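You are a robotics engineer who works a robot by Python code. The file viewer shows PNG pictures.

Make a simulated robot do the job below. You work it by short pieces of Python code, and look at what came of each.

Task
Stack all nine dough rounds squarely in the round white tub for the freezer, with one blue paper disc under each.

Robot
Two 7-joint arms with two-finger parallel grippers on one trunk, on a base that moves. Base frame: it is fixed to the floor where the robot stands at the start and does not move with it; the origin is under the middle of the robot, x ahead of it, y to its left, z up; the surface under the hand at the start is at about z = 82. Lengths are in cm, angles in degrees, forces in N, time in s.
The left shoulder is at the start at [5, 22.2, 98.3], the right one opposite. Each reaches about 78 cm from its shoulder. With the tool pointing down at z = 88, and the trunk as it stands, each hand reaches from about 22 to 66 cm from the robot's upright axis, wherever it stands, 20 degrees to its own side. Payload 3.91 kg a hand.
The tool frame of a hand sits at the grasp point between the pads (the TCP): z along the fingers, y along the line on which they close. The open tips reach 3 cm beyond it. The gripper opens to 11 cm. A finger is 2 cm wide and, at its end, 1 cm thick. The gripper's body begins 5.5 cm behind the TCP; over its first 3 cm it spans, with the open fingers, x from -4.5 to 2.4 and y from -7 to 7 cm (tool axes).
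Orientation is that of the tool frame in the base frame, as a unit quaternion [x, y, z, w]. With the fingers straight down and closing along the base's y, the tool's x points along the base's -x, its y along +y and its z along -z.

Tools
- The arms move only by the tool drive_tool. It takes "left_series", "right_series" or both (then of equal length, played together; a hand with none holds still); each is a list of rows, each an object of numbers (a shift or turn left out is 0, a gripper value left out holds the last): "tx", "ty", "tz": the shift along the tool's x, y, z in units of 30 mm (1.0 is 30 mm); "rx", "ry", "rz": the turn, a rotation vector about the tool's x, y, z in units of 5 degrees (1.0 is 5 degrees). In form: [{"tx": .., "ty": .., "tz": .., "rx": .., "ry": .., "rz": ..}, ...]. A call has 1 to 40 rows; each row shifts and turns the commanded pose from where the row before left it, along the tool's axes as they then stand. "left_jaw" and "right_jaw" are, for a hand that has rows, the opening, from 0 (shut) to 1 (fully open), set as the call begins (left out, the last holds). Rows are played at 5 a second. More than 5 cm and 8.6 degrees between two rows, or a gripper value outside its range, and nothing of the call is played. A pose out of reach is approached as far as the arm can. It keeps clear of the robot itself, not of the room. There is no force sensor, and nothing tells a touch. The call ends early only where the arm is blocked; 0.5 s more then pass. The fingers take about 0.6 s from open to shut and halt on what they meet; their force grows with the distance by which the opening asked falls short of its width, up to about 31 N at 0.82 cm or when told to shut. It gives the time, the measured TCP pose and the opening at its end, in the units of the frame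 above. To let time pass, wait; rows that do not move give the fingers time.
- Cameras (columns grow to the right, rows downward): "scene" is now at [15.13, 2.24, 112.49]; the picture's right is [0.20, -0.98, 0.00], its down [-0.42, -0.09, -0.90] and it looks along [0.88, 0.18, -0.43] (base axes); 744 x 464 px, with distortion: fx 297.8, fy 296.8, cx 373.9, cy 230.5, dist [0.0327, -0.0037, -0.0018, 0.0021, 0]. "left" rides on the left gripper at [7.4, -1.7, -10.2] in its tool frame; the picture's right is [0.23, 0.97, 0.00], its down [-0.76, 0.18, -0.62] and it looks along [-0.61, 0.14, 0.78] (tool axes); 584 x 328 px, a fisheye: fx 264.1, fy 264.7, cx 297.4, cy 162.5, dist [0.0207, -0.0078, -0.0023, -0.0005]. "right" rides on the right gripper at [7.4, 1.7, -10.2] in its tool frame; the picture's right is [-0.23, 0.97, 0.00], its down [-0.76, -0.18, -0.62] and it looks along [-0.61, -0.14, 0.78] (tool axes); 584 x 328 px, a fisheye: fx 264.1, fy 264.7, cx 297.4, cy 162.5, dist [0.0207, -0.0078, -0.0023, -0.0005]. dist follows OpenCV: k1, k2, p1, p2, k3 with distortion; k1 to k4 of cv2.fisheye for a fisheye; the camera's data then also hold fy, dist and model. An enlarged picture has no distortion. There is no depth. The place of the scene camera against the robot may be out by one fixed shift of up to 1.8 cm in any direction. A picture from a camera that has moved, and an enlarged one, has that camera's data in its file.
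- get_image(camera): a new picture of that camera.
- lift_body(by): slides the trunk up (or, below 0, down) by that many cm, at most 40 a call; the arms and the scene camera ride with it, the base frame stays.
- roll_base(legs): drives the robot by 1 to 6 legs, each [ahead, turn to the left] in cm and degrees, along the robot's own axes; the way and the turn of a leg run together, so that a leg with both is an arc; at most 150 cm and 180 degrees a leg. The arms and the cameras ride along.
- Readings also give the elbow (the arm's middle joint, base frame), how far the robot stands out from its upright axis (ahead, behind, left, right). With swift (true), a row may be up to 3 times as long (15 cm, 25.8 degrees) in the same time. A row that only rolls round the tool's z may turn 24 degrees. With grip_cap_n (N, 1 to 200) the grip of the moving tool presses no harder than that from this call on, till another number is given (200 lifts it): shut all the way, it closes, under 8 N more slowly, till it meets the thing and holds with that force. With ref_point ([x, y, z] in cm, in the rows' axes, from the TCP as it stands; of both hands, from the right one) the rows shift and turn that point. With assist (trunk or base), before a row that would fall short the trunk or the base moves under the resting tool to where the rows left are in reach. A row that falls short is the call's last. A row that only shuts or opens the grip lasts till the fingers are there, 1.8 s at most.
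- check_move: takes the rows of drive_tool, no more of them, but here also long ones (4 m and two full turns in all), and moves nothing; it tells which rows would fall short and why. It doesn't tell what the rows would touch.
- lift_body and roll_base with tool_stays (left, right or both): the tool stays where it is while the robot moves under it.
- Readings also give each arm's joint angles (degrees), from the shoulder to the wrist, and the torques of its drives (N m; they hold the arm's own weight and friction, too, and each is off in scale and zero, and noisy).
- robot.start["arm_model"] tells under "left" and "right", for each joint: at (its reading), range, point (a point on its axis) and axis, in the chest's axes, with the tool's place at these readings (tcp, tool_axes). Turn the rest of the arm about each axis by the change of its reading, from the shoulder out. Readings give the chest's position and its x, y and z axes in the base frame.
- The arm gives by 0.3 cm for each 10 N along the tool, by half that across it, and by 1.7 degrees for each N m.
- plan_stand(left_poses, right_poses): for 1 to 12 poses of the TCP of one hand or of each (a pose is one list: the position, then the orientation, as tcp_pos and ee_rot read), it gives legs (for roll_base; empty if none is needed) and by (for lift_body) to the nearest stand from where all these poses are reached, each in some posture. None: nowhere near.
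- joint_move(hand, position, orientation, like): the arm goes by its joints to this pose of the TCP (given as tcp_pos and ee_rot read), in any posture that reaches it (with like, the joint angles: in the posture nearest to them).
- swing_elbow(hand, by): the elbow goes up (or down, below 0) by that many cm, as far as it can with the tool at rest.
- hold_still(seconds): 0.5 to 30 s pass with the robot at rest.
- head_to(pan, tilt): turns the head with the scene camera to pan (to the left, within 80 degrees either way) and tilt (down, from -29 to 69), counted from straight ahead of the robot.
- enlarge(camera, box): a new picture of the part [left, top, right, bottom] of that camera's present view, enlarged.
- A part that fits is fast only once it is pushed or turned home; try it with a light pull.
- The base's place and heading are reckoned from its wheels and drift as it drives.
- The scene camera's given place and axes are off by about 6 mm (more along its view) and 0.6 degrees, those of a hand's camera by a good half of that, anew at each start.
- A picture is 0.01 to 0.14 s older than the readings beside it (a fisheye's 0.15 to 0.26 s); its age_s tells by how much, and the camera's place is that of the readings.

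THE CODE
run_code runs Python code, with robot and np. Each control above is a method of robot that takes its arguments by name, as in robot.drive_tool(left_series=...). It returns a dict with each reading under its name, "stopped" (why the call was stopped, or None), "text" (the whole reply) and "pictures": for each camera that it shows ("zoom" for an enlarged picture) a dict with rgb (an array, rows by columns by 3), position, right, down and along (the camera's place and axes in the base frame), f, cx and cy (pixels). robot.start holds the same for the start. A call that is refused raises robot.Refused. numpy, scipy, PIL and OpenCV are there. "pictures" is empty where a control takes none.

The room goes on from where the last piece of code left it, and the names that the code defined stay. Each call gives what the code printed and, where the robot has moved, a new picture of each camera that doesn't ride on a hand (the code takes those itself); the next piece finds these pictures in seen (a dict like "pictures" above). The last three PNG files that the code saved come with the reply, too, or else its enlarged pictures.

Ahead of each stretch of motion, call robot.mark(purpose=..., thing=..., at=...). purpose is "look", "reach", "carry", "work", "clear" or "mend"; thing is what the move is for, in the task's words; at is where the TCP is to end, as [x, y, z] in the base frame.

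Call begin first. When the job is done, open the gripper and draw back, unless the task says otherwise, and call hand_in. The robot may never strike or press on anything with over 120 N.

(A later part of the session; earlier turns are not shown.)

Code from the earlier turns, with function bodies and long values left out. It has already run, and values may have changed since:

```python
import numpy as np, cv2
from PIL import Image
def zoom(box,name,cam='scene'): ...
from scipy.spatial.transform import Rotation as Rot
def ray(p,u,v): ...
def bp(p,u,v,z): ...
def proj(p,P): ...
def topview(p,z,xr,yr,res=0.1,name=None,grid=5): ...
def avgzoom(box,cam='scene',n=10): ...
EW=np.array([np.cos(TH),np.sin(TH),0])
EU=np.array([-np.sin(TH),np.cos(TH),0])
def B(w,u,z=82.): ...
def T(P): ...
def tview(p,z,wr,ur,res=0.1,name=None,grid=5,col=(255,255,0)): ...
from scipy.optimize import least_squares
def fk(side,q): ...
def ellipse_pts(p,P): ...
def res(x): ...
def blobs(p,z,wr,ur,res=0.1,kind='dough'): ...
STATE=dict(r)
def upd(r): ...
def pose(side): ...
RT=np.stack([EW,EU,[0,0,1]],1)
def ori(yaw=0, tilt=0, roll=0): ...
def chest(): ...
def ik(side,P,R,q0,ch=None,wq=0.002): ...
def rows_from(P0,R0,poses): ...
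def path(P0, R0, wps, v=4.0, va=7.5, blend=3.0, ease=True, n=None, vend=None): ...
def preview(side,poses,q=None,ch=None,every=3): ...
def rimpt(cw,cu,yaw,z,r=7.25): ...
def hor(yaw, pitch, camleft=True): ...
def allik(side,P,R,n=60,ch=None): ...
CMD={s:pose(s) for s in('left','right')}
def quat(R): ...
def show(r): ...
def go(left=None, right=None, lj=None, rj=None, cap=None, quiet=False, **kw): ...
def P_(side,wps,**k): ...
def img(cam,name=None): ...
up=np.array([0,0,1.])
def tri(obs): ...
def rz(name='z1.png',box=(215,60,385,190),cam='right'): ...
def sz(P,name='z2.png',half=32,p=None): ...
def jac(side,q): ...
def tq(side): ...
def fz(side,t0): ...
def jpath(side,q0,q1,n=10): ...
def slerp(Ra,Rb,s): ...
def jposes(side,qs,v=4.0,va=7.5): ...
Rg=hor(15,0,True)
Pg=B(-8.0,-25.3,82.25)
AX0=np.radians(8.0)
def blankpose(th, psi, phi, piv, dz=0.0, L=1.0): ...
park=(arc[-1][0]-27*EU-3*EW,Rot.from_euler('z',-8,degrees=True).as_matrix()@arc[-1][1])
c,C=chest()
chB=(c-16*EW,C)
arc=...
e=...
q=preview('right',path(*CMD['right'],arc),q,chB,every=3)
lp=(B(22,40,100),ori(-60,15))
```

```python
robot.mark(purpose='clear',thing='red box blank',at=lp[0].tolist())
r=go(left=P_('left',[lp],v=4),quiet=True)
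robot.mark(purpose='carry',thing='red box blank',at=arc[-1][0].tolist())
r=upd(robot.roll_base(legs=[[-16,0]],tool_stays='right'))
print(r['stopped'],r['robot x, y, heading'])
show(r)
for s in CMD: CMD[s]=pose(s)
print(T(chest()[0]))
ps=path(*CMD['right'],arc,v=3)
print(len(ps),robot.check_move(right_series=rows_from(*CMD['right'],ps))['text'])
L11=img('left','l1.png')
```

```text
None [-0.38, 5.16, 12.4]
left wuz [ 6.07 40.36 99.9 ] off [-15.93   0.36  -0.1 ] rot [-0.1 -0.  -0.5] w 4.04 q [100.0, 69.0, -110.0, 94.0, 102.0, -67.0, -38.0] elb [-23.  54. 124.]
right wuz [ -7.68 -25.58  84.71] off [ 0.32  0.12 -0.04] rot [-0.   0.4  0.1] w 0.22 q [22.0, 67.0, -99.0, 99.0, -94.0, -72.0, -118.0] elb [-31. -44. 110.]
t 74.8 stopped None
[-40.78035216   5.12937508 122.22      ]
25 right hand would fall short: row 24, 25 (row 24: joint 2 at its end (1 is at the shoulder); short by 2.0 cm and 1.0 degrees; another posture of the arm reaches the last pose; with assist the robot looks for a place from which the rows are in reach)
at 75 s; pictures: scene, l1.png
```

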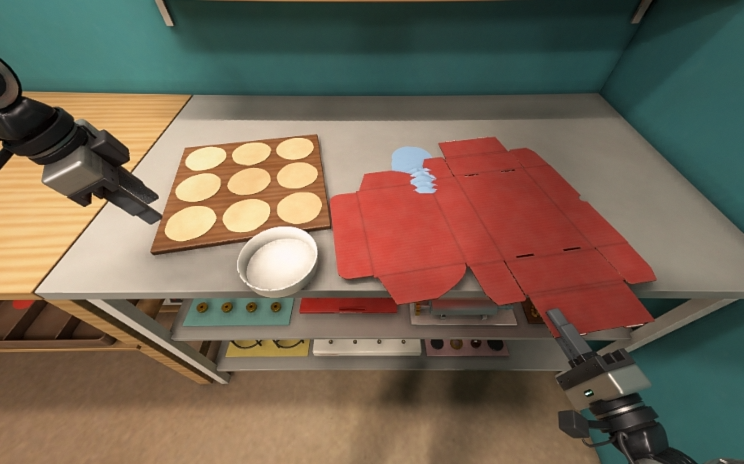

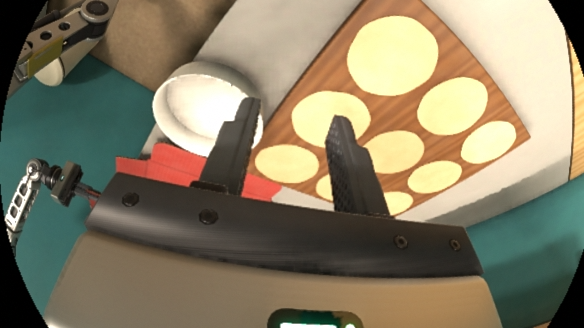

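```python
r=go(right=P_('right',arc[:2],v=2.5))
print(tq('right'))
z=sz(B(31,-7,83),'z2.png',half=36)
L11=img('left','l1.png')
```

```text
left wuz [ 6.04 40.36 99.92] off [-0.03 -0.    0.02] rot [0. 0. 0.] w 4.04 q [100.0, 69.0, -110.0, 94.0, 102.0, -67.0, -38.0] elb [-23.  54. 124.]
right wuz [ -4.49 -30.3   99.87] off [ 0.09  0.04 -0.01] rot [ 0.  0. -0.] w 0.22 q [36.0, 105.0, -83.0, 130.0, -76.0, -23.0, -116.0] elb [-39. -46. 127.]
t 76.9 stopped None
[ 2.09  6.81  4.68  0.52 -0.14 -1.14  0.07]
at 77 s; pictures: scene, z2.png, l1.png
```

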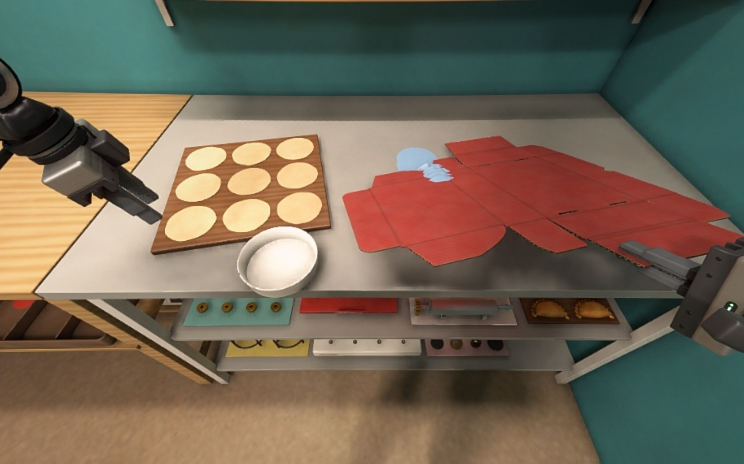

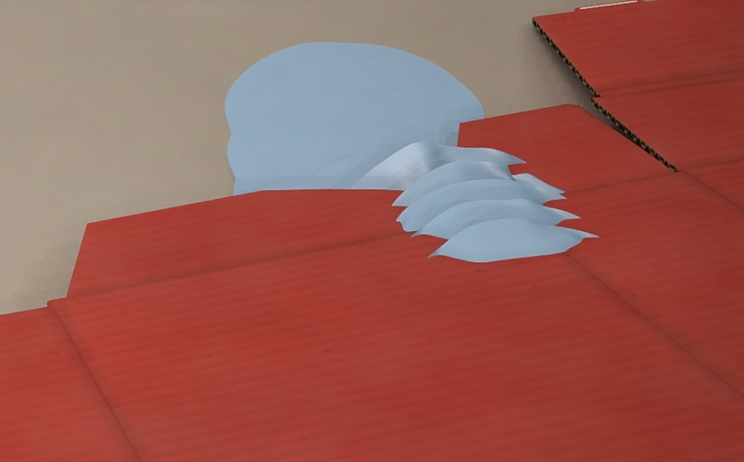

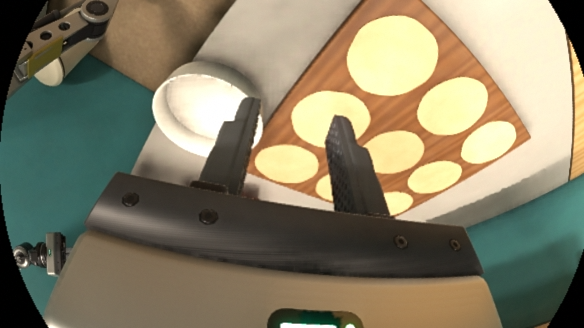

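```python
r=upd(robot.swing_elbow(hand='right',by=-20)); show(r)
ps=path(*CMD['right'],arc[2:],v=3)
print(len(ps),robot.check_move(right_series=rows_from(*CMD['right'],ps))['text'])
q=preview('right',ps,every=3)
```

```text
left wuz [ 6.03 40.37 99.91] off [-0.04  0.01  0.01] rot [0. 0. 0.] w 4.04 q [101.0, 69.0, -111.0, 94.0, 103.0, -66.0, -38.0] elb [-23.  54. 124.]
right wuz [ -4.64 -30.13  99.92] off [-0.07  0.22  0.04] rot [-0.1  0.1  0. ] w 0.22 q [99.0, 112.0, -133.0, 130.0, -38.0, -5.0, -163.0] elb [-46. -45. 120.]
t 79.5 stopped None
19 right hand would fall short: row 18, 19 (row 18: joint 2 at its end (1 is at the shoulder); short by 2.0 cm and 1.0 degrees; another posture of the arm reaches the last pose; with assist the robot looks for a place from which the rows are in reach)
0 [ -4.2 -30.3 100.8] [  89.  110. -123.  131.  -34.   -5. -164.] 0.0 elbow [-45. -46. 121.]
3 [ -1.  -30.2 108.6] [  19.  118.  -44.  132.   -2.   -3. -165.] 0.0 elbow [-39. -44. 135.]
6 [  2.5 -28.9 116.3] [   1.  141.  -20.  124.   10.   11. -150.] 0.0 elbow [-35. -37. 145.]
9 [  6.6 -26.9 123.7] [  -3.  147.   -5.  109.  -13.   29. -114.] 0.0 elbow [-33. -33. 147.]
12 [ 11.3 -24.5 130.6] [-13. 147.  13.  89. -25.  47. -97.] 0.0 elbow [-28. -33. 146.]
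15 [ 16.7 -21.7 136.8] [-31. 147.  42.  65. -43.  65. -85.] 0.0 elbow [-21. -32. 144.]
17 [ 20.4 -19.9 140.5] [-54. 147.  90.  52. -79.  82. -78.] 1.34 elbow [-15. -32. 138.]
18 [ 21.1 -19.6 141.2] [-54. 147.  90.  52. -79.  81. -78.] 2.07 elbow [-15. -32. 138.]
at 79 s; pictures: scene
```

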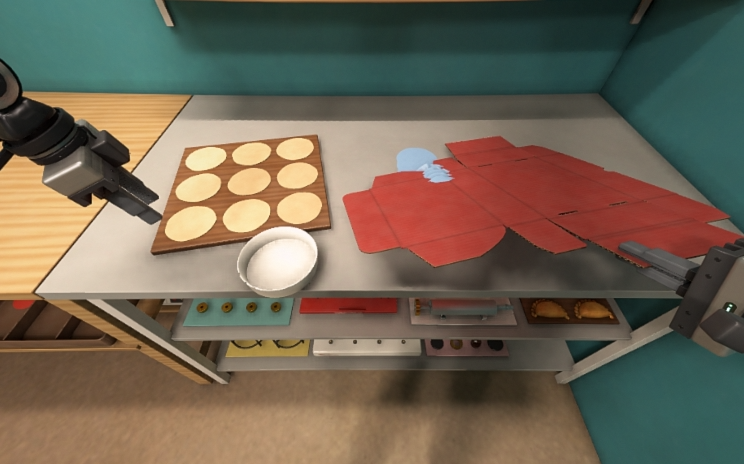

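```python
r=go(right=P_('right',arc[2:4],v=3))
print(tq('right'))
z=sz(B(28,-9,84),'z2.png',half=45)
L11=img('left','l1.png')
```

```text
left wuz [ 6.03 40.36 99.92] off [-0.04 -0.    0.02] rot [0. 0. 0.] w 4.04 q [101.0, 69.0, -111.0, 94.0, 103.0, -66.0, -38.0] elb [-23.  54. 124.]
right wuz [  4.56 -27.85 120.51] off [0.03 0.02 0.08] rot [-0.2 -0.3 -0.3] w 0.22 q [-1.0, 147.0, -13.0, 117.0, -2.0, 20.0, -129.0] elb [-34. -34. 147.]
t 82.0 stopped None
[ 4.19  6.22  3.58 -4.66  0.23 -0.61  0.01]
at 83 s; pictures: scene, z2.png, l1.png
```

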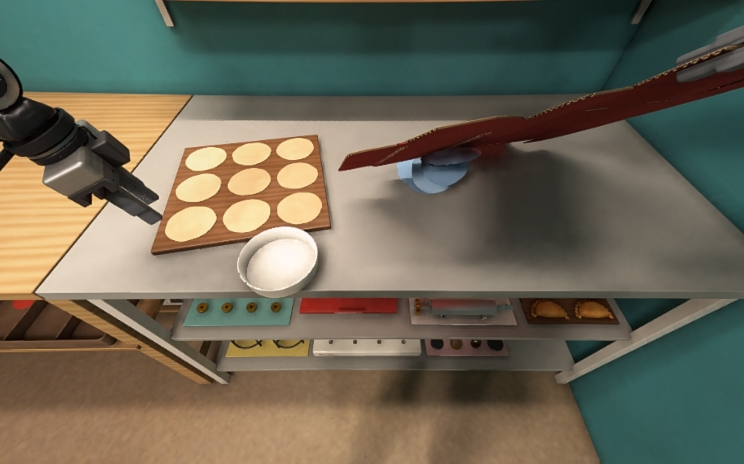

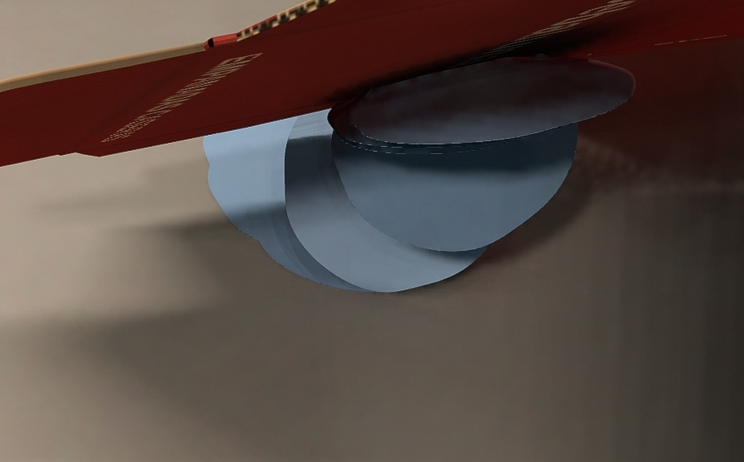

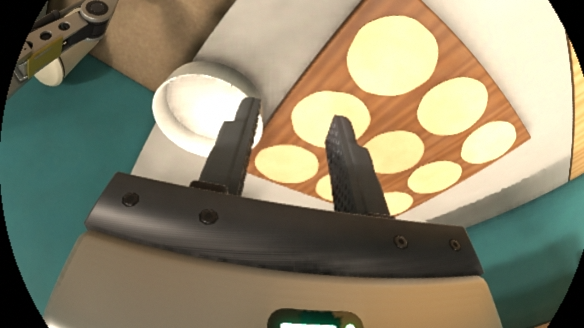

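```python
r=go(right=P_('right',arc[4:6],v=3))
print(tq('right'))
z=sz(B(28,-9,86),'z2.png',half=50)
```

```text
left wuz [ 6.05 40.36 99.92] off [-0.02  0.    0.02] rot [0. 0. 0.] w 4.04 q [101.0, 69.0, -111.0, 94.0, 103.0, -66.0, -38.0] elb [-23.  55. 124.]
right wuz [ 15.63 -22.23 135.85] off [-0.1  -0.11 -0.02] rot [-0.4  0.1  0.1] w 0.22 q [-27.0, 147.0, 35.0, 70.0, -38.0, 61.0, -86.0] elb [-23. -33. 144.]
t 85.3 stopped None
[ 7.75  4.64  4.41 -5.15  0.19 -0.9  -0.03]
at 86 s; pictures: scene, z2.png
```

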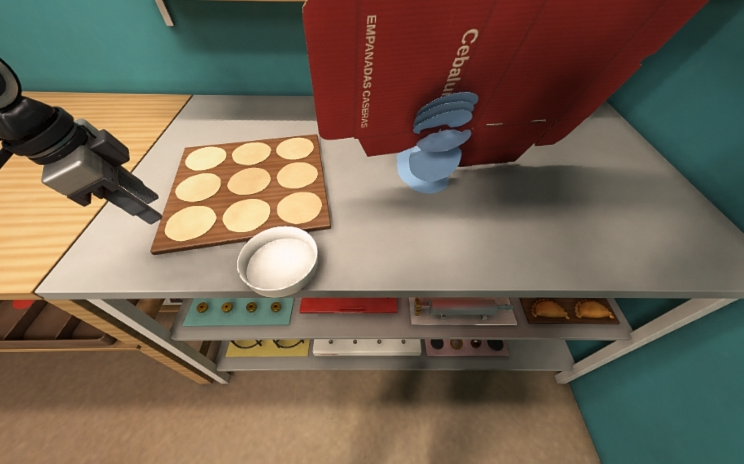

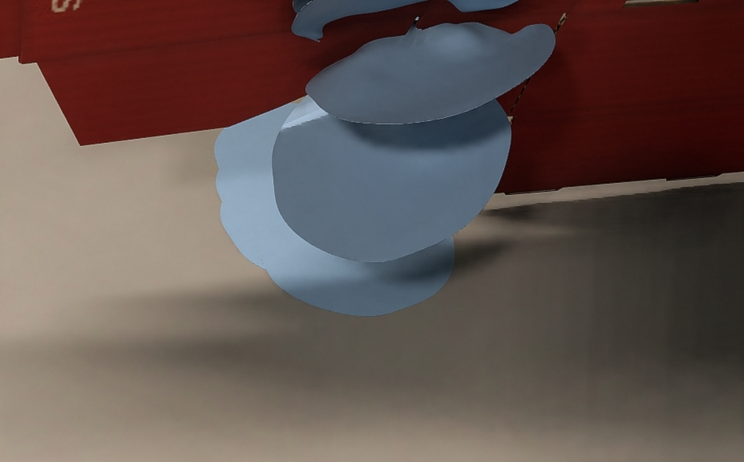

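```python
Sf=img('scene')
Zf=avgzoom([370,80,530,200],'scene',2); Image.fromarray(Zf['rgb'].astype(np.uint8)).save('z1.png')
z=zoom([400,85,500,155],'z2.png')
R10=img('right','r1.png')
print(T(Sf['position']))
```

```text
[-27.52858379   4.97083455 131.98      ]
at 86 s; pictures: z1.png, z2.png, r1.png
```

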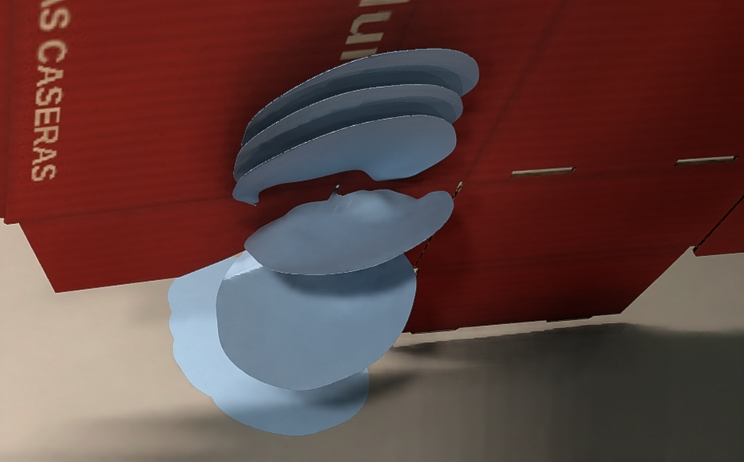

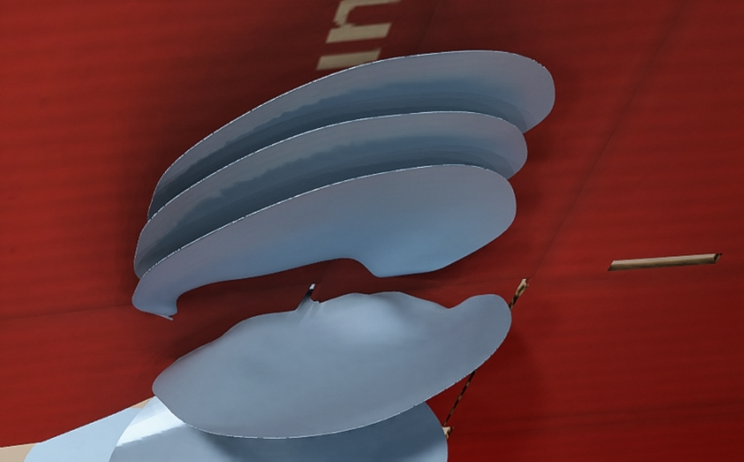

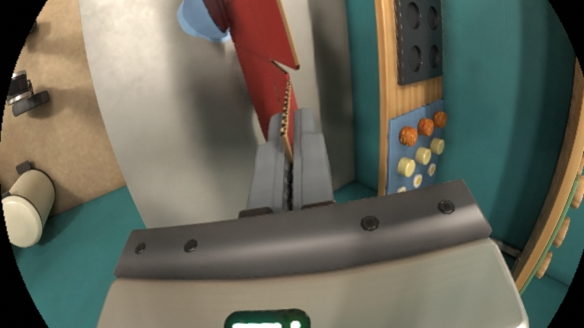

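```python
c,C=chest(); q=np.array(STATE['right_joint angles'],float)
for k in np.linspace(0,15,4):
    q,e,el=ik('right',*CMD['right'],q,(c+k*EW,C)); print(k,q.round(0),round(e,2),el.round(0))
z=robot.enlarge(camera='right',box=[160,0,280,70])['pictures']['zoom']; Image.fromarray(z['rgb']).save('z1.png'); Rz1=z
print(T(bp(Zf,621,314,82.1)),T(bp(Zf,412,333,82.1)),T(bp(Zf,295,435,82.1)),T(bp(Zf,170,300,82.1)))
```

```text
0.0 [-27. 147.  35.  70. -39.  62. -86.] 0.0 [-23. -33. 144.]
5.0 [-17. 142.  32.  83. -42.  60. -81.] 0.0 [-22. -35. 145.]
10.0 [ -7. 137.  29.  95. -44.  61. -76.] 0.0 [-22. -37. 144.]
15.0 [  4. 133.  26. 104. -45.  64. -72.] 0.0 [-20. -38. 143.]
[ 38.16519482 -33.07234877  82.1       ] [ 36.13401313 -18.06744318  82.1       ] [25.97559497 -8.7615427  82.1       ] [39.92651101 -1.64180162 82.1       ]
at 86 s; pictures: z1.png
```

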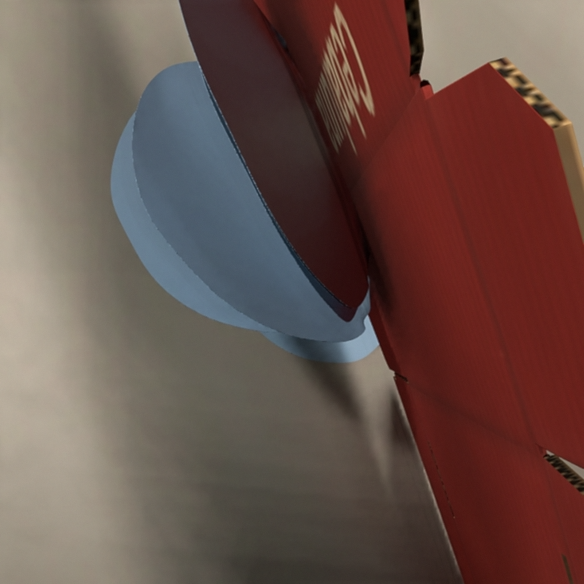

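```python
robot.mark(purpose='reach',thing='blue paper discs',at=B(18,-8,104).tolist())
r=upd(robot.roll_base(legs=[[15,0]],tool_stays='right'))
print(r['stopped'],r['robot x, y, heading'])
show(r)
for s in CMD: CMD[s]=pose(s)
print(T(chest()[0]))
Sg=img('scene')
u,v=proj(Sg,B(24,-9,97))[0]
Zg=avgzoom([int(u-95),int(v-70),int(u+95),int(v+85)],'scene',2); Image.fromarray(Zg['rgb'].astype(np.uint8)).save('z1.png')
```

```text
None [14.59, 8.43, 12.6]
left wuz [ 21.03  40.2  100.09] off [14.96 -0.16  0.19] rot [0. 0. 0.] w 4.04 q [101.0, 69.0, -111.0, 94.0, 103.0, -66.0, -38.0] elb [ -8.  54. 124.]
right wuz [ 15.59 -22.19 135.87] off [-0.14 -0.08 -0.  ] rot [-0.1 -0.   0.1] w 0.22 q [4.0, 133.0, 27.0, 104.0, -46.0, 64.0, -72.0] elb [-20. -39. 143.]
t 89.2 stopped None
[-25.7529626    4.97916492 122.37      ]
at 90 s; pictures: scene, z1.png
```

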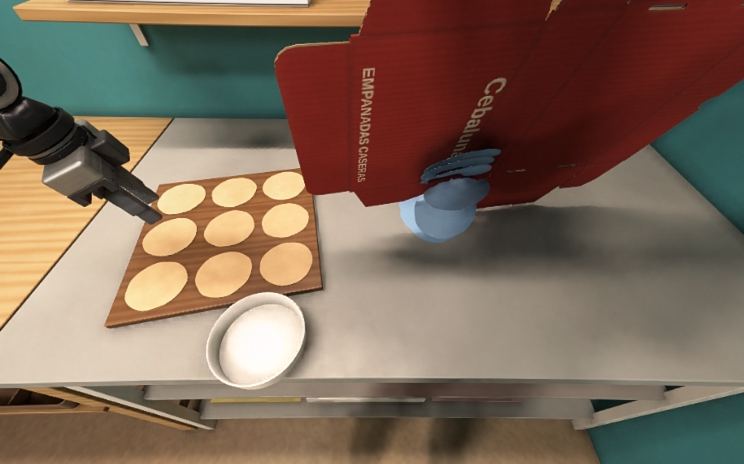

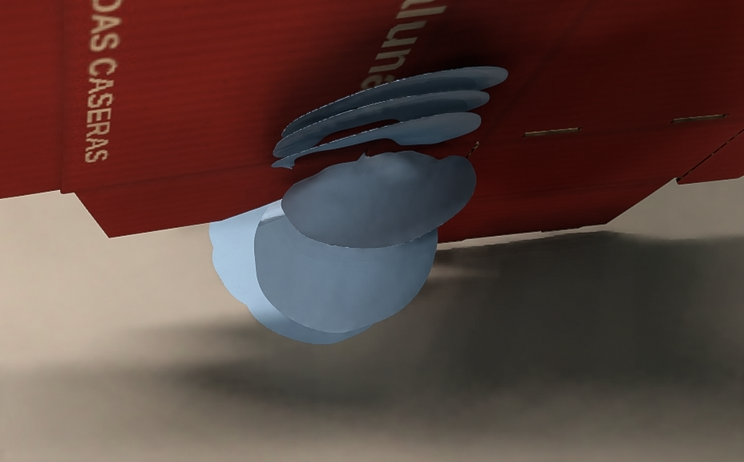

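```python
obsd={9:([(243,140),(250,120),(280,97),(330,72),(380,56),(430,48),(460,52),(477,65),(478,82),(465,96)],[(281,137),(292,120),(330,101),(380,84),(430,72),(480,66),(503,68),(507,77),(490,88)]),
8:([(234,175),(238,152),(270,128),(320,103),(370,89),(420,84),(450,88),(463,102),(456,122)],[(272,153),(290,136),(330,118),(380,103),(430,93),(470,90),(489,95),(480,108)]),
7:([(233,192),(245,172),(290,145),(340,126),(390,116),(430,115),(452,125),(456,145),(440,162)],[(272,165),(300,152),(340,138),(390,124),(440,114),(470,112),(481,120),(470,132)]),
6:([(245,243),(255,260),(280,271),(310,274),(360,269),(400,255),(435,230),(453,205)],[(281,203),(290,224),(320,241),(370,248),(420,238),(455,215),(474,185)]),
5:([(222,270),(216,305),(225,345),(255,375),(300,390),(350,378),(390,348),(412,310),(416,275)],[(258,212),(254,245),(262,283),(290,317),(335,333),(380,322),(415,293),(435,255)])}
def circ(x,r=5.25,n=240):
    R=RT@Rot.from_euler('yx',[x[3],x[4]],degrees=True).as_matrix(); a=np.linspace(0,2*np.pi,n)
    return B(*x[:3])+r*(np.cos(a)[:,None]*R[:,0]+np.sin(a)[:,None]*R[:,1]),R
def fitc(obs,x0,r=5.25):
    def f(x):
        P,_=circ(x,r); out=[]
        for p,pts in obs:
            uv=proj(p,P); A=uv[:-1]; D=uv[1:]-A
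            for q in pts:
                t=np.clip(((q-A)*D).sum(1)/(D*D).sum(1),0,1); out.append(np.linalg.norm(A+t[:,None]*D-q,axis=1).min())
        return out
    s=least_squares(f,x0); return s.x,np.sqrt(np.mean(s.fun**2))
DF={}
for k,(a,b) in obsd.items():
    best=None
    for p0 in {9:(45,55),8:(45,55),7:(45,55),6:(10,25),5:(-20,0)}[k]:
        x,e=fitc([(Zf,np.array(a,float)),(Zg,np.array(b,float))],[24,-9,{9:102,8:100,7:98,6:94,5:90}[k],p0,-10])
        if best is None or e<best[1]: best=(x,e)
    DF[k]=best[0]; P,R=circ(best[0]); print(k,best[0].round(1),round(best[1],1),'normal',(RT.T@R[:,2]).round(2),'free end',T(P[120]).round(1))
for nm,a,b in (('lid flap corner',(56,292),(109,238)),('tuck corner',(19,221),(74,192)),('cut end',(459,186),(477,146)),('slot l',(513,174),(525,134)),('slot r2',(734,158),(724,117)),('bottom r',(621,314),(607,224)),('S of CASERAS',(43,178),(95,160))):
    X,e=tri([(Zf,*a),(Zg,*b)]); print(nm,T(X).round(1),e)
```

```text
9 [ 22.2  -7.7 105.5  51.2 -18.2] 1.9 normal [0.78 0.2  0.6 ] free end [ 18.9  -6.5 109.5]
8 [ 22.8  -7.6 103.7  52.1 -17.5] 1.9 normal [0.79 0.18 0.59] free end [ 19.6  -6.4 107.7]
7 [ 23.3  -7.9 102.1  52.2 -16.2] 2.1 normal [0.79 0.17 0.59] free end [ 20.1  -6.8 106.1]
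6 [ 19.8  -7.4 103.4  94.4 108.5] 3.1 normal [1.   0.07 0.02] free end [ 20.2 -12.3 101.7]
5 [ 23.9  -7.6  94.4 -32.5 -21.4] 2.1 normal [-0.54  0.31  0.79] free end [19.5 -8.7 91.8]
lid flap corner [25.1  6.2 93.6] [[-1.2, 0.0], [1.0, 0.0]]
tuck corner [22.6  7.9 99.7] [[-1.4, -0.1], [1.2, 0.1]]
cut end [ 28.2 -15.5  98.1] [[-0.7, 0.4], [0.6, -0.3]]
slot l [ 29.1 -18.6  98.2] [[-1.0, 0.5], [0.9, -0.4]]
slot r2 [ 30.8 -31.2  98.2] [[-1.1, 0.7], [1.0, -0.6]]
bottom r [ 36.5 -32.1  83.3] [[-0.3, 0.1], [0.2, -0.1]]
S of CASERAS [ 22.1   6.6 102.3] [[-1.8, -0.1], [1.6, 0.1]]
at 90 s; pictures: none, as the robot has not moved
```

```python
x,e=fitc([(Zf,np.array(obsd[6][0],float)),(Zg,np.array(obsd[6][1],float))],[23,-8,97.5,15,-15]); print(x.round(1),e,T(circ(x)[0][120]).round(1))
def V(w,u,z): return RT@np.array([w,u,z],float)
tv=V(-0.2,0.98,0); tv/=np.linalg.norm(tv); hv=np.cross(tv,up)   # hv: horizontal, away
SL=np.radians(70); av=np.sin(SL)*up-np.cos(SL)*hv; mv=-np.sin(SL)*hv-np.cos(SL)*up
O9=B(25.0,-7.9,102.5)
def AB(a,b,t=0): return O9+a*av+b*mv+t*tv
for k in (9,8,7): 
    P=circ(DF[k])[0][120]-O9; print(k,'free end a,b,t',round(P@av,1),round(P@mv,1),round(P@tv,1))
def pinchR(ang=45,side=0):
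    z=-np.cos(np.radians(ang))*av-np.sin(np.radians(ang))*mv; x=tv; y=np.cross(z,x)
    return np.stack([x,y,z],1)@Rot.from_euler('y',side,degrees=True).as_matrix()
for side in (0,-15,-30):
    Rp=pinchR(48,side)
    def tip(a,b,op,t=0.8): return AB(a,b,t)-3*Rp[:,2]-op/2*Rp[:,1]
    pre=(tip(10.5,3.5,5),Rp)
    wps=[(B(6,18,108),slerp(CMD['left'][1],Rp,0.6)),pre,(tip(9.5,1.5,5),Rp),(tip(2.3,1.6,5),Rp),(tip(2.3,1.6,0),Rp),(tip(-6,1.6,0,3),Rp)]
    print(side,T(pre[0]).round(1),robot.check_move(left_series=rows_from(*CMD['left'],wps))['text'])
    q=preview('left',path(*CMD['left'],wps),every=6)
```

```text
[ 24.1  -8.6  99.1   3.5 -17.1] 1.2797046490732 [18.8 -8.6 99.5]
9 free end a,b,t 8.5 3.0 2.6
8 free end a,b,t 6.6 2.9 2.5
7 free end a,b,t 5.0 3.1 2.1
0 [ 14.5  -9.2 110. ] left hand would fall short: row 1, 2 (row 1: joint 4 at its end (1 is at the shoulder); short by 9.2 cm and 14.0 degrees; another posture of the arm reaches the last pose; with assist the robot looks for a place from which the rows are in reach)
0 [ 20.3  39.2 100.5] [ 102.   70. -111.   98.   99.  -66.  -34.] 0.0 elbow [ -9.  54. 124.]
5 [  9.8  23.6 106. ] [ 116.   55. -118.  144.   60.  -76.   27.] 1.25 elbow [ -4.  50. 130.]
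6 [  7.7  20.5 107.1] [ 131.   33. -128.  144.   64.  -71.   46.] 3.12 elbow [ -0.  42. 138.]
7 [  6.6  17.1 108. ] [ 138.   13. -128.  144.   68.  -69.   61.] 2.91 elbow [ -0.  32. 143.]
8 [  7.4  13.4 108.3] [ 138.    5. -125.  144.   68.  -73.   68.] 0.41 elbow [ -0.  28. 144.]
12 [ 12.1  -1.8 109.4] [ 134.  -23. -119.  111.   75.  -82.   58.] 0.0 elbow [ -1.  14. 140.]
18 [ 20.9  -7.  101.9] [  93.  -21. -118.   82.   37.  -98.   35.] 0.0 elbow [  6.  15. 123.]
20 [22.2 -5.4 97.4] [  87.  -20. -124.   79.   34.  -94.   38.] 0.0 elbow [  7.  15. 120.]
-15 [ 14.4  -8.5 109.9] left hand would fall short: row 1, 2 (row 1: joint 4 at its end (1 is at the shoulder); short by 9.5 cm and 14.0 degrees; another posture of the arm reaches the last pose; with assist the robot looks for a place from which the rows are in reach)
0 [ 20.3  39.2 100.5] [ 102.   70. -111.   98.  100.  -65.  -35.] 0.0 elbow [ -9.  54. 124.]
5 [  9.9  23.8 105.9] [ 119.   61. -123.  144.   59.  -66.   19.] 1.73 elbow [ -6.  52. 129.]
6 [  7.8  20.6 107.1] [ 136.   38. -137.  144.   58.  -57.   40.] 4.27 elbow [ -3.  44. 139.]
7 [  6.6  17.3 107.9] [ 142.   16. -136.  144.   58.  -56.   59.] 4.93 elbow [ -2.  34. 144.]
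8 [  7.4  13.7 108.3] [ 143.    5. -132.  144.   57.  -61.   70.] 2.97 elbow [ -2.  28. 145.]
9 [  8.6   9.9 108.6] [ 142.   -1. -128.  144.   55.  -66.   75.] 0.26 elbow [ -2.  25. 145.]
12 [ 12.1  -1.3 109.4] [ 140.  -20. -123.  122.   61.  -71.   68.] 0.0 elbow [ -2.  15. 143.]
18 [ 20.8  -6.2 101.8] [ 109.  -22. -132.   96.   39.  -79.   54.] 0.0 elbow [  5.  15. 130.]
20 [22.1 -4.6 97.4] [ 103.  -22. -139.   92.   34.  -77.   58.] 0.0 elbow [  6.  15. 127.]
-30 [ 14.5  -7.7 109.8] left hand would fall short: row 1, 2 (row 1: joint 4 at its end (1 is at the shoulder); short by 9.6 cm and 15.0 degrees; another posture of the arm reaches the last pose; with assist the robot looks for a place from which the rows are in reach)
0 [ 20.3  39.2 100.5] [ 102.   70. -111.   98.  100.  -65.  -36.] 0.0 elbow [ -9.  54. 124.]
5 [ 10.   24.  105.9] [ 119.   69. -124.  144.   58.  -58.   10.] 1.65 elbow [ -9.  54. 127.]
6 [  7.9  20.9 107. ] [ 137.   48. -143.  144.   52.  -47.   30.] 4.65 elbow [ -5.  49. 136.]
7 [  6.6  17.6 107.9] [ 142.   27. -143.  144.   45.  -46.   53.] 6.2 elbow [ -3.  40. 143.]
8 [  7.3  14.  108.3] [ 142.   12. -139.  144.   40.  -52.   69.] 4.94 elbow [ -1.  32. 145.]
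9 [  8.6  10.3 108.5] [ 141.    3. -135.  144.   37.  -60.   77.] 2.6 elbow [ -1.  27. 145.]
12 [ 12.2  -0.8 109.3] [ 138.  -14. -128.  130.   39.  -69.   76.] 0.0 elbow [ -1.  19. 143.]
18 [ 21.   -5.4 101.7] [ 117.  -22. -143.  105.   24.  -68.   73.] 0.0 elbow [  4.  15. 133.]
20 [22.3 -3.9 97.3] [ 107.  -20. -147.  100.   16.  -69.   73.] 0.0 elbow [  6.  16. 129.]
at 90 s; pictures: scene
```

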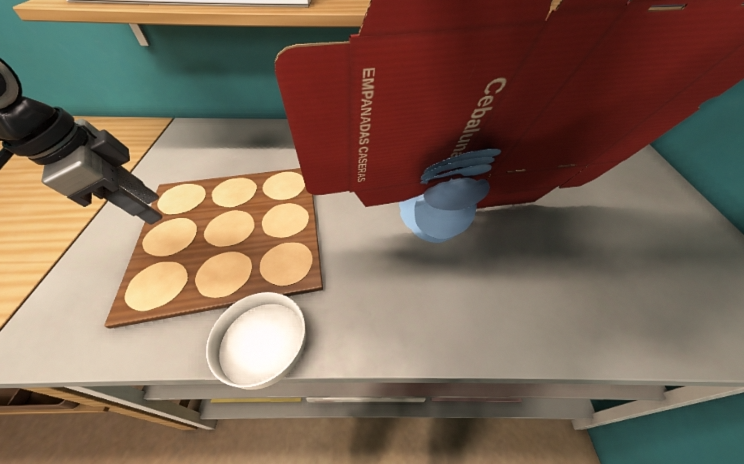

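```python
Ry=Rot.from_euler('z',-35,degrees=True).as_matrix(); sh=V(1.5,-2,0)
Pr,Rr=CMD['right']; newR=(O9+sh+Ry@(Pr-O9),Ry@Rr)
print(T(newR[0]),robot.check_move(right_series=rows_from(Pr,Rr,[newR]))['text'])
q=preview('right',path(Pr,Rr,[newR]),every=3)
O9s,avs,mvs,tvs=O9,av,mv,tv
O9=O9s+sh; av=Ry@avs; mv=Ry@mvs; tv=Ry@tvs
Rp=pinchR(48,0)
def tip(a,b,op,t=1.2): return AB(a,b,t)-3*Rp[:,2]-op/2*Rp[:,1]
pre=(tip(10.5,6,5),Rp)
wps=[(B(15,18,106),slerp(CMD['left'][1],Rp,0.55)),pre,(tip(10,1.5,5),Rp),(tip(2.8,1.6,5),Rp),(tip(2.8,1.6,0),Rp),(tip(-6,1.6,0,3),Rp)]
print(T(pre[0]).round(1),robot.check_move(left_series=rows_from(*CMD['left'],wps))['text'])
q=preview('left',path(*CMD['left'],wps),every=3)
```

```text
[ 10.59183191 -16.21194109 135.87      ] every row is in reach
0 [ 15.3 -21.9 135.9] [  5. 134.  26. 106. -46.  63. -69.] 0.0 elbow [-21. -38. 144.]
3 [ 12.6 -18.6 135.9] [ 11. 147.  24. 113. -47.  60. -44.] 0.0 elbow [-24. -33. 148.]
6 [ 10.6 -16.2 135.9] [  7. 147.  37. 115. -55.  72. -18.] 0.0 elbow [-22. -32. 148.]
[ 15.1  -3.6 109.1] every row is in reach
0 [ 20.7  39.  100.4] [ 101.   69. -111.   97.  100.  -65.  -36.] 0.0 elbow [ -8.  54. 124.]
3 [ 17.8  28.2 103.3] [ 104.   68. -110.  124.   74.  -58.  -13.] 0.0 elbow [ -8.  54. 125.]
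6 [ 15.1  17.  106.1] [ 100.   52. -107.  139.   44.  -67.   12.] 0.0 elbow [ -1.  49. 125.]
9 [ 15.1   5.3 107.8] [  97.   25. -107.  134.   27.  -81.   20.] 0.0 elbow [  7.  38. 125.]
12 [ 17.5  -4.7 109.6] [  98.    7. -108.  118.   19.  -80.   16.] 0.0 elbow [  9.  29. 126.]
15 [ 22.2  -6.6 104.3] [  92.    3. -112.  104.   13.  -71.   17.] 0.0 elbow [  9.  27. 122.]
18 [25.6 -6.3 97.4] [  84.    2. -118.   91.    4.  -63.   21.] 0.0 elbow [  9.  26. 118.]
at 90 s; pictures: scene
```

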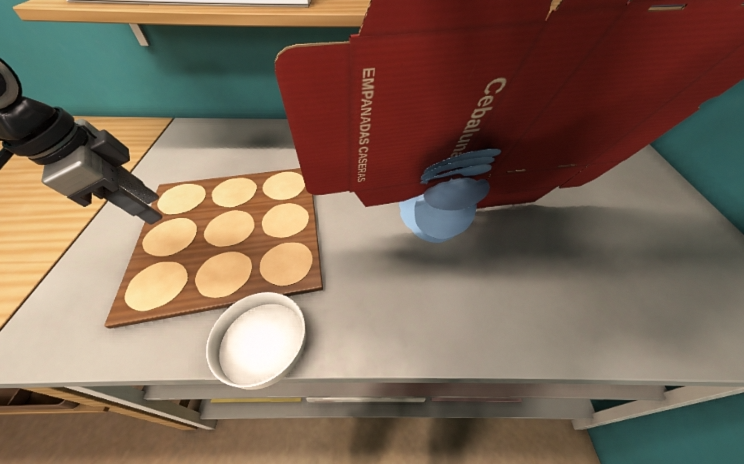

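```python
robot.mark(purpose='carry',thing='red box blank',at=newR[0].tolist())
r=go(right=P_('right',[newR],v=2,va=4.5))
Sh=img('scene')
u,v=proj(Sh,B(26,-10,98))[0]
Zh=avgzoom([int(u-95),int(v-70),int(u+95),int(v+85)],'scene',2); Image.fromarray(Zh['rgb'].astype(np.uint8)).save('z1.png')
im=Zh['rgb'].astype(np.uint8).copy()
for k in (9,8,7):
    P=O9+(circ(DF[k])[0]-O9s)@Ry.T
    for u,v in proj(Zh,P[::6]): cv2.circle(im,(int(u),int(v)),1,(255,255,0),-1)
Image.fromarray(im).save('z1.png')
```

```text
left wuz [ 21.01  40.2  100.11] off [-0.02 -0.01  0.02] rot [0. 0. 0.] w 4.04 q [101.0, 69.0, -111.0, 94.0, 103.0, -66.0, -38.0] elb [ -8.  55. 124.]
right wuz [ 10.71 -16.03 135.91] off [0.12 0.19 0.04] rot [0.4 0.4 0. ] w 0.22 q [-2.0, 140.0, 48.0, 114.0, -62.0, 80.0, -13.0] elb [-19. -35. 146.]
t 92.3 stopped None
at 93 s; pictures: scene, z1.png
```

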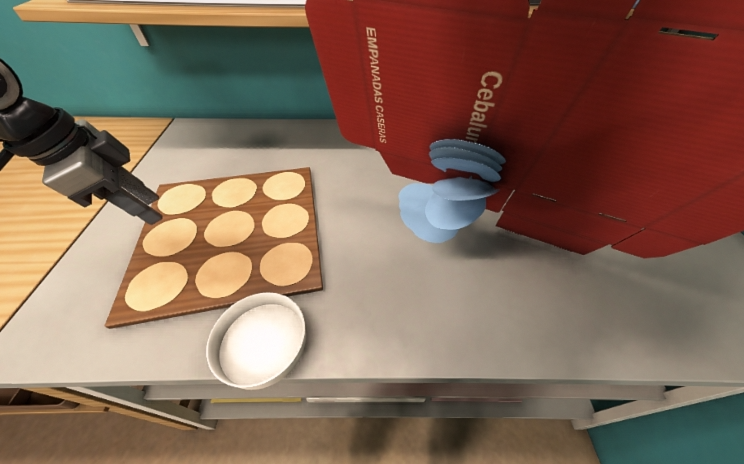

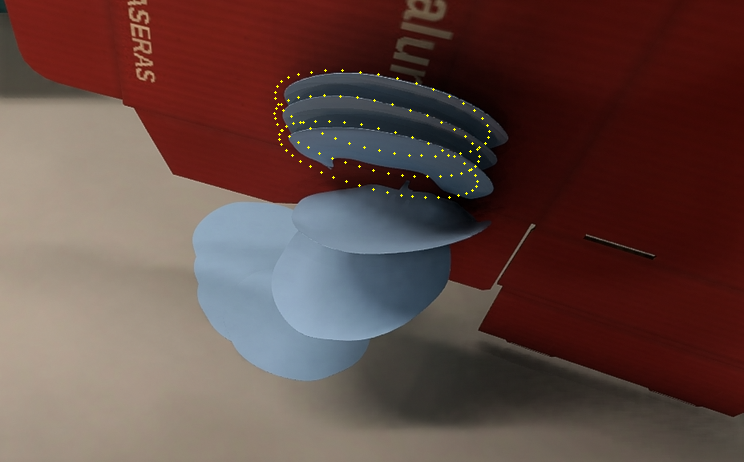

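```python
robot.mark(purpose='reach',thing='blue paper discs',at=tip(2.8,1.6,0)[0:3].tolist())
pre=(tip(11,6.5,5,0.8),Rp)
ps=P_('left',[(B(14,18,106),slerp(CMD['left'][1],Rp,0.55)),pre],v=4)
r=go(left=ps,lj=5)
L12=img('left','l1.png')
Lz=robot.enlarge(camera='left',box=[170,0,420,200])['pictures']['zoom']
im=Lz['rgb'].copy()
for k in (9,8,7):
    P=O9+(circ(DF[k])[0]-O9s)@Ry.T
    for u,v in proj(Lz,P[::6]): cv2.circle(im,(int(u),int(v)),1,(255,255,0),-1)
Image.fromarray(im).save('z1.png')
```

```text
left wuz [ 14.23  -3.81 109.16] off [-0.12 -0.06 -0.26] rot [0.1 0.1 0.1] w 5.04 q [99.0, 6.0, -109.0, 124.0, 20.0, -86.0, 19.0] elb [  9.  28. 126.]
right wuz [ 10.65 -16.05 135.88] off [0.06 0.16 0.01] rot [-0.1  0.1 -0.3] w 0.22 q [-2.0, 140.0, 49.0, 114.0, -62.0, 81.0, -13.0] elb [-19. -35. 146.]
t 95.9 stopped None
at 96 s; pictures: scene, l1.png, z1.png
```

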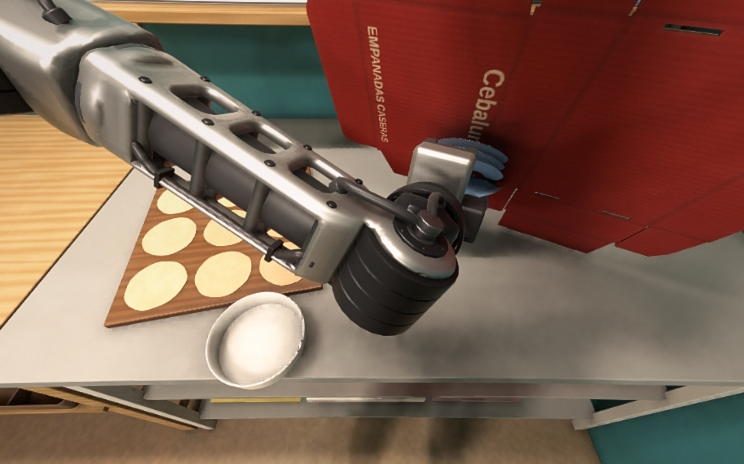

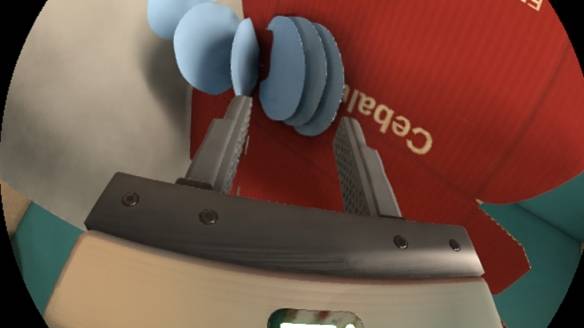

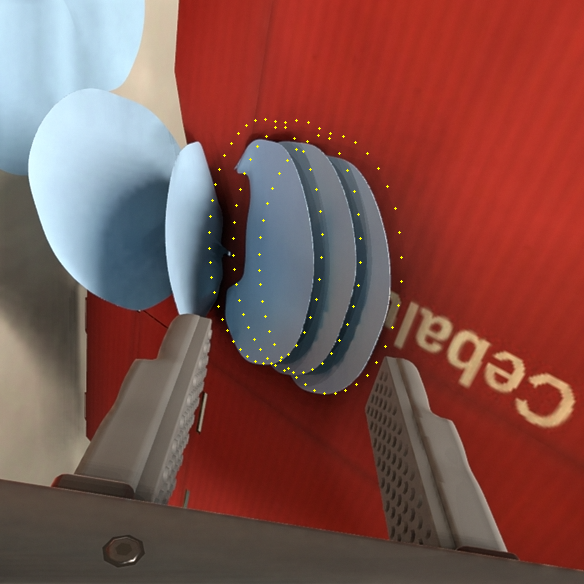

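```python
o2={7:([(245,147),(260,140),(280,148),(298,180),(310,220),(314,260),(309,305),(295,340),(270,363),(245,355)],[(289,140),(310,130),(350,127),(400,134),(450,151),(482,172),(493,188)]),
8:([(295,142),(320,155),(340,185),(352,225),(355,265),(348,310),(332,350),(305,376)],[(283,117),(300,101),(340,96),(390,100),(440,114),(480,138),(497,158)]),
9:([(335,157),(360,170),(378,205),(389,250),(390,290),(380,335),(362,372),(335,393),(310,391)],[(285,95),(300,80),(340,72),(390,75),(440,87),(480,108),(503,128),(508,140)])}
def abt(P): P=np.array(P)-O9; return np.array([P@av,P@mv,P@tv])
for k in (9,8,7):
    C0=T(O9+Ry@(B(*DF[k][:3])-O9s))
    for rr_ in (5.25,):
        x,e=fitc([(Lz,np.array(o2[k][0],float)),(Zh,np.array(o2[k][1],float))],[*C0,48,15],rr_)
        P,R=circ(x,rr_); A=np.array([abt(p) for p in P]); n=R[:,2]
        print(k,x.round(1),round(e,1),'centre',abt(B(*x[:3])).round(1),'top',A[A[:,0].argmax()].round(1),'n',np.round([n@av,n@mv,n@tv],2))
Zi=avgzoom([440,50,600,250],'scene',1); Image.fromarray(Zi['rgb'].astype(np.uint8)).save('z2.png')
Lz2=robot.enlarge(camera='left',box=[200,40,450,200])['pictures']['zoom']; Image.fromarray(Lz2['rgb']).save('z1.png')
```

```text
9 [ 24.7  -9.1 105.1  49.5  27.3] 2.4 centre [3.1 1.  0. ] top [8.2 2.4 0. ] n [ 0.26 -0.96  0.03]
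8 [ 25.   -9.2 103.4  50.4  28.8] 2.3 centre [1.4 1.2 0. ] top [ 6.5  2.4 -0.1] n [ 0.24 -0.97  0.03]
7 [ 25.4  -9.8 101.8  46.4  25.3] 2.7 centre [-0.3  1.2 -0.4] top [ 4.6  2.9 -0.4] n [ 0.32 -0.95  0.02]
at 96 s; pictures: z2.png, z1.png
```

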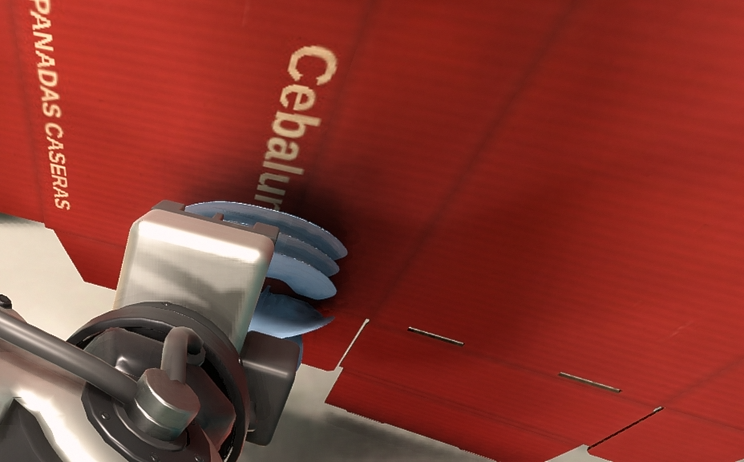

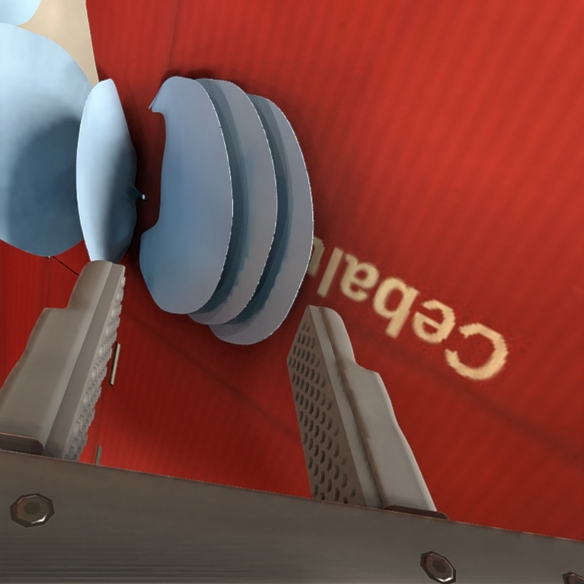

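```python
for nm,a,b in (('C',(314,66),(477,352)),('e',(303,108),(420,319)),('slot',(437,336),(116,363))):
    X,e=tri([(Zi,*a),(Lz2,*b)]); print(nm,abt(X).round(2),e)
P,R=pose('left'); hw=STATE['left_width']/2
for pt in ((1,hw,3),(-1,hw,3),(1,-hw,3)): print(pt,proj(Lz2,P+R@np.array(pt)).round(0),abt(P+R@np.array(pt)).round(1))
print(Lz2['f'])
```

```text
C [14.25 -1.57 -0.62] [[0.0, 0.0], [0.1, -0.1]]
e [11.7  -1.48 -0.59] [[-0.9, -1.3], [-1.9, 1.0]]
slot [ -5.28  -1.07 -13.72] [[-0.2, -5.0], [-4.9, 1.5]]
(1, 2.52, 3) [[314. 305.]] [10.8  6.7  1.7]
(-1, 2.52, 3) [[291. 362.]] [10.8  6.7 -0.3]
(1, -2.52, 3) [[135. 268.]] [ 7.1 10.   1.7]
521.4
at 96 s; pictures: none, as the robot has not moved
```

```python
r=go(left=P_('left',[(tip(10.6,0.9,5,0.0),Rp)],v=2))
Lz3=robot.enlarge(camera='left',box=[130,0,450,220])['pictures']['zoom']; Image.fromarray(Lz3['rgb']).save('z1.png')
```

```text
left wuz [ 18.87  -6.58 110.74] off [-0.12  0.06 -0.22] rot [ 0.1 -0.   0. ] w 5.04 q [99.0, 4.0, -106.0, 113.0, 22.0, -77.0, 14.0] elb [  9.  27. 127.]
right wuz [ 10.52 -16.17 135.8 ] off [-0.07  0.04 -0.07] rot [-0.1  0.1 -0.3] w 0.22 q [-2.0, 140.0, 49.0, 115.0, -62.0, 80.0, -13.0] elb [-19. -35. 146.]
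t 97.3 stopped None
at 97 s; pictures: scene, z1.png
```

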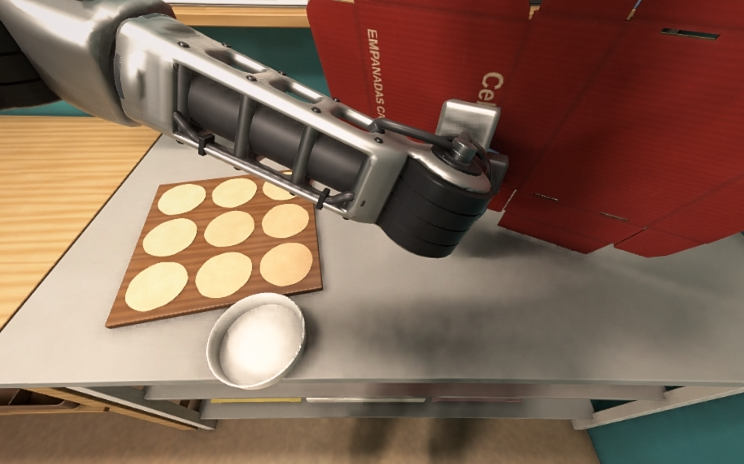

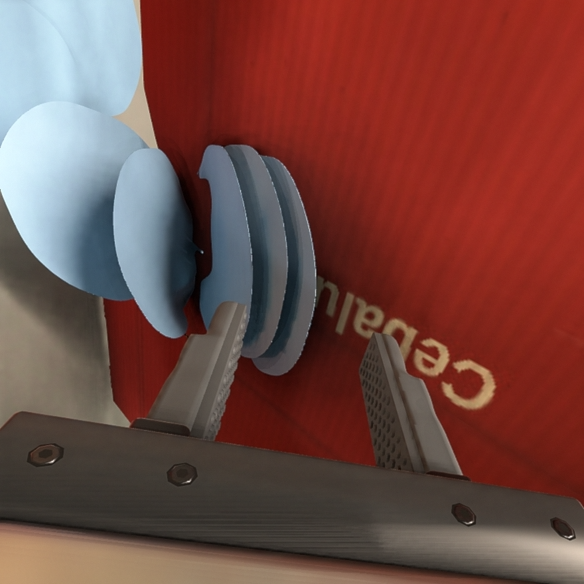

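```python
for nm,a,b in (('C',(468,384),(477,352)),('e',(428,357),(420,319)),('spike',(202,252),(143,197)),('horn7',(199,177),(149,110))):
    X,e=tri([(Lz3,*a),(Lz2,*b)]); print(nm,abt(X).round(2),e)
o3={7:[(205,150),(218,145),(236,165),(247,210),(252,260),(250,300)],8:[(240,145),(260,155),(278,195),(287,250),(285,295),(272,340),(255,358)],9:[(272,156),(290,172),(308,215),(316,265),(312,315),(298,355),(278,376)]}
for k in (9,8,7):
    x,e=fitc([(Lz,np.array(o2[k][0],float)),(Lz3,np.array(o3[k],float))],[25,-9,103,48,25],5.25)
    P,R=circ(x); A=np.array([abt(p) for p in P]); n=R[:,2]
    print(k,round(e,1),'centre',abt(B(*x[:3])).round(1),'top',A[A[:,0].argmax()].round(1),'n',np.round([n@av,n@mv,n@tv],2))
P,R=pose('left')
for pt in ((0,hw,3),(0,-hw,3)): print(abt(P+R@np.array(pt)).round(1))
```

```text
C [13.88 -4.57 -1.85] [[0.7, 0.6], [-0.8, -0.8]]
e [10.55 -7.15 -2.89] [[-0.9, -1.3], [1.1, 1.5]]
spike [-4.31 -0.92 -1.66] [[0.0, 0.6], [-0.0, -0.8]]
horn7 [-4.1  -0.32  2.72] [[-0.1, 1.6], [0.3, -1.9]]
9 1.7 centre [ 3.   0.7 -0. ] top [8.  2.3 0. ] n [ 0.3  -0.95  0.01]
8 1.8 centre [ 1.2  1.  -0.1] top [6.3 2.3 0. ] n [ 0.24 -0.97 -0.03]
7 1.7 centre [-0.7  0.7 -0.5] top [ 4.3  2.4 -0.5] n [ 0.31 -0.95  0.02]
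[10.4  1.1 -0. ]
[6.7 4.5 0. ]
at 97 s; pictures: none, as the robot has not moved
```

```python
r=go(left=P_('left',[(tip(8.5,0.6,5,-0.2),Rp),(tip(2.4,0.9,5,-0.2),Rp)],v=1.8,blend=1))
Lz4=robot.enlarge(camera='left',box=[130,0,450,220])['pictures']['zoom']; Image.fromarray(Lz4['rgb']).save('z1.png')
```

```text
left wuz [ 21.32  -7.88 102.99] off [-0.16  0.06 -0.26] rot [ 0.1 -0.   0. ] w 5.04 q [91.0, -0.0, -114.0, 102.0, 13.0, -72.0, 19.0] elb [  9.  25. 122.]
right wuz [ 10.52 -16.19 135.8 ] off [-0.07  0.02 -0.07] rot [-0.   0.  -0.2] w 0.22 q [-2.0, 140.0, 49.0, 114.0, -62.0, 81.0, -13.0] elb [-19. -35. 146.]
t 99.1 stopped None
at 99 s; pictures: scene, z1.png
```

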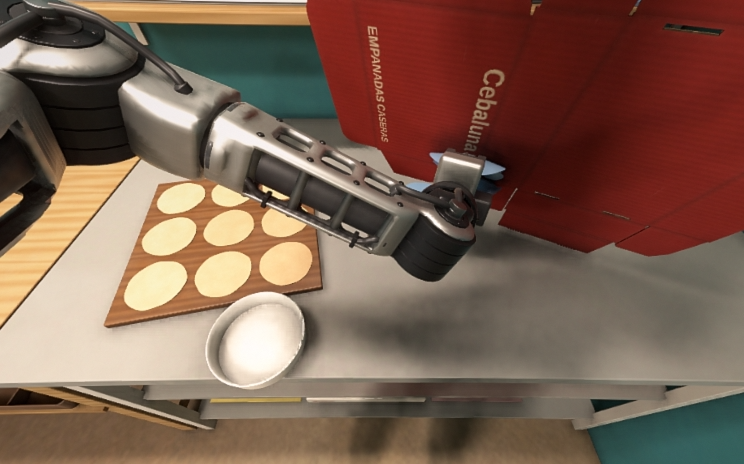

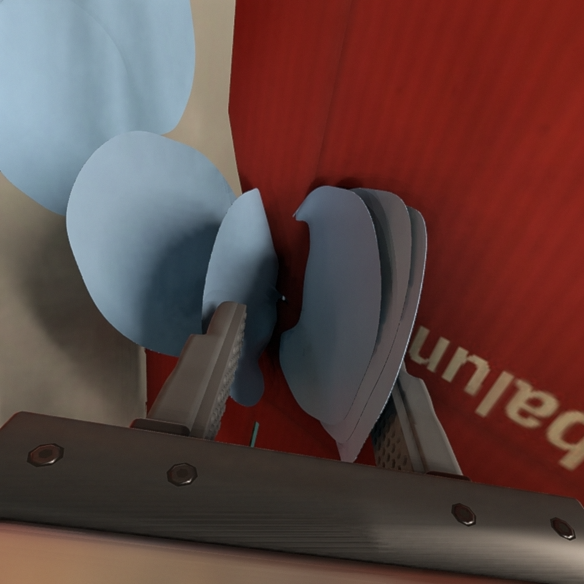

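```python
r=go(left=P_('left',[(tip(2.0,1.2,0,-0.2),Rp)],v=2.5),lj=0,cap=200)
Lz5=robot.enlarge(camera='left',box=[130,0,450,220])['pictures']['zoom']; Image.fromarray(Lz5['rgb']).save('z1.png')
```

```text
left wuz [ 22.06  -8.24 104.71] off [-0.15  0.02 -0.38] rot [ 0.2  0.1 -0. ] w 0.19 q [93.0, 0.0, -112.0, 101.0, 16.0, -71.0, 17.0] elb [  9.  25. 123.]
right wuz [ 10.52 -16.19 135.81] off [-0.07  0.02 -0.06] rot [-0.   0.  -0.2] w 0.22 q [-2.0, 140.0, 49.0, 114.0, -62.0, 81.0, -13.0] elb [-19. -35. 146.]
t 99.9 stopped None
at 100 s; pictures: scene, z1.png
```

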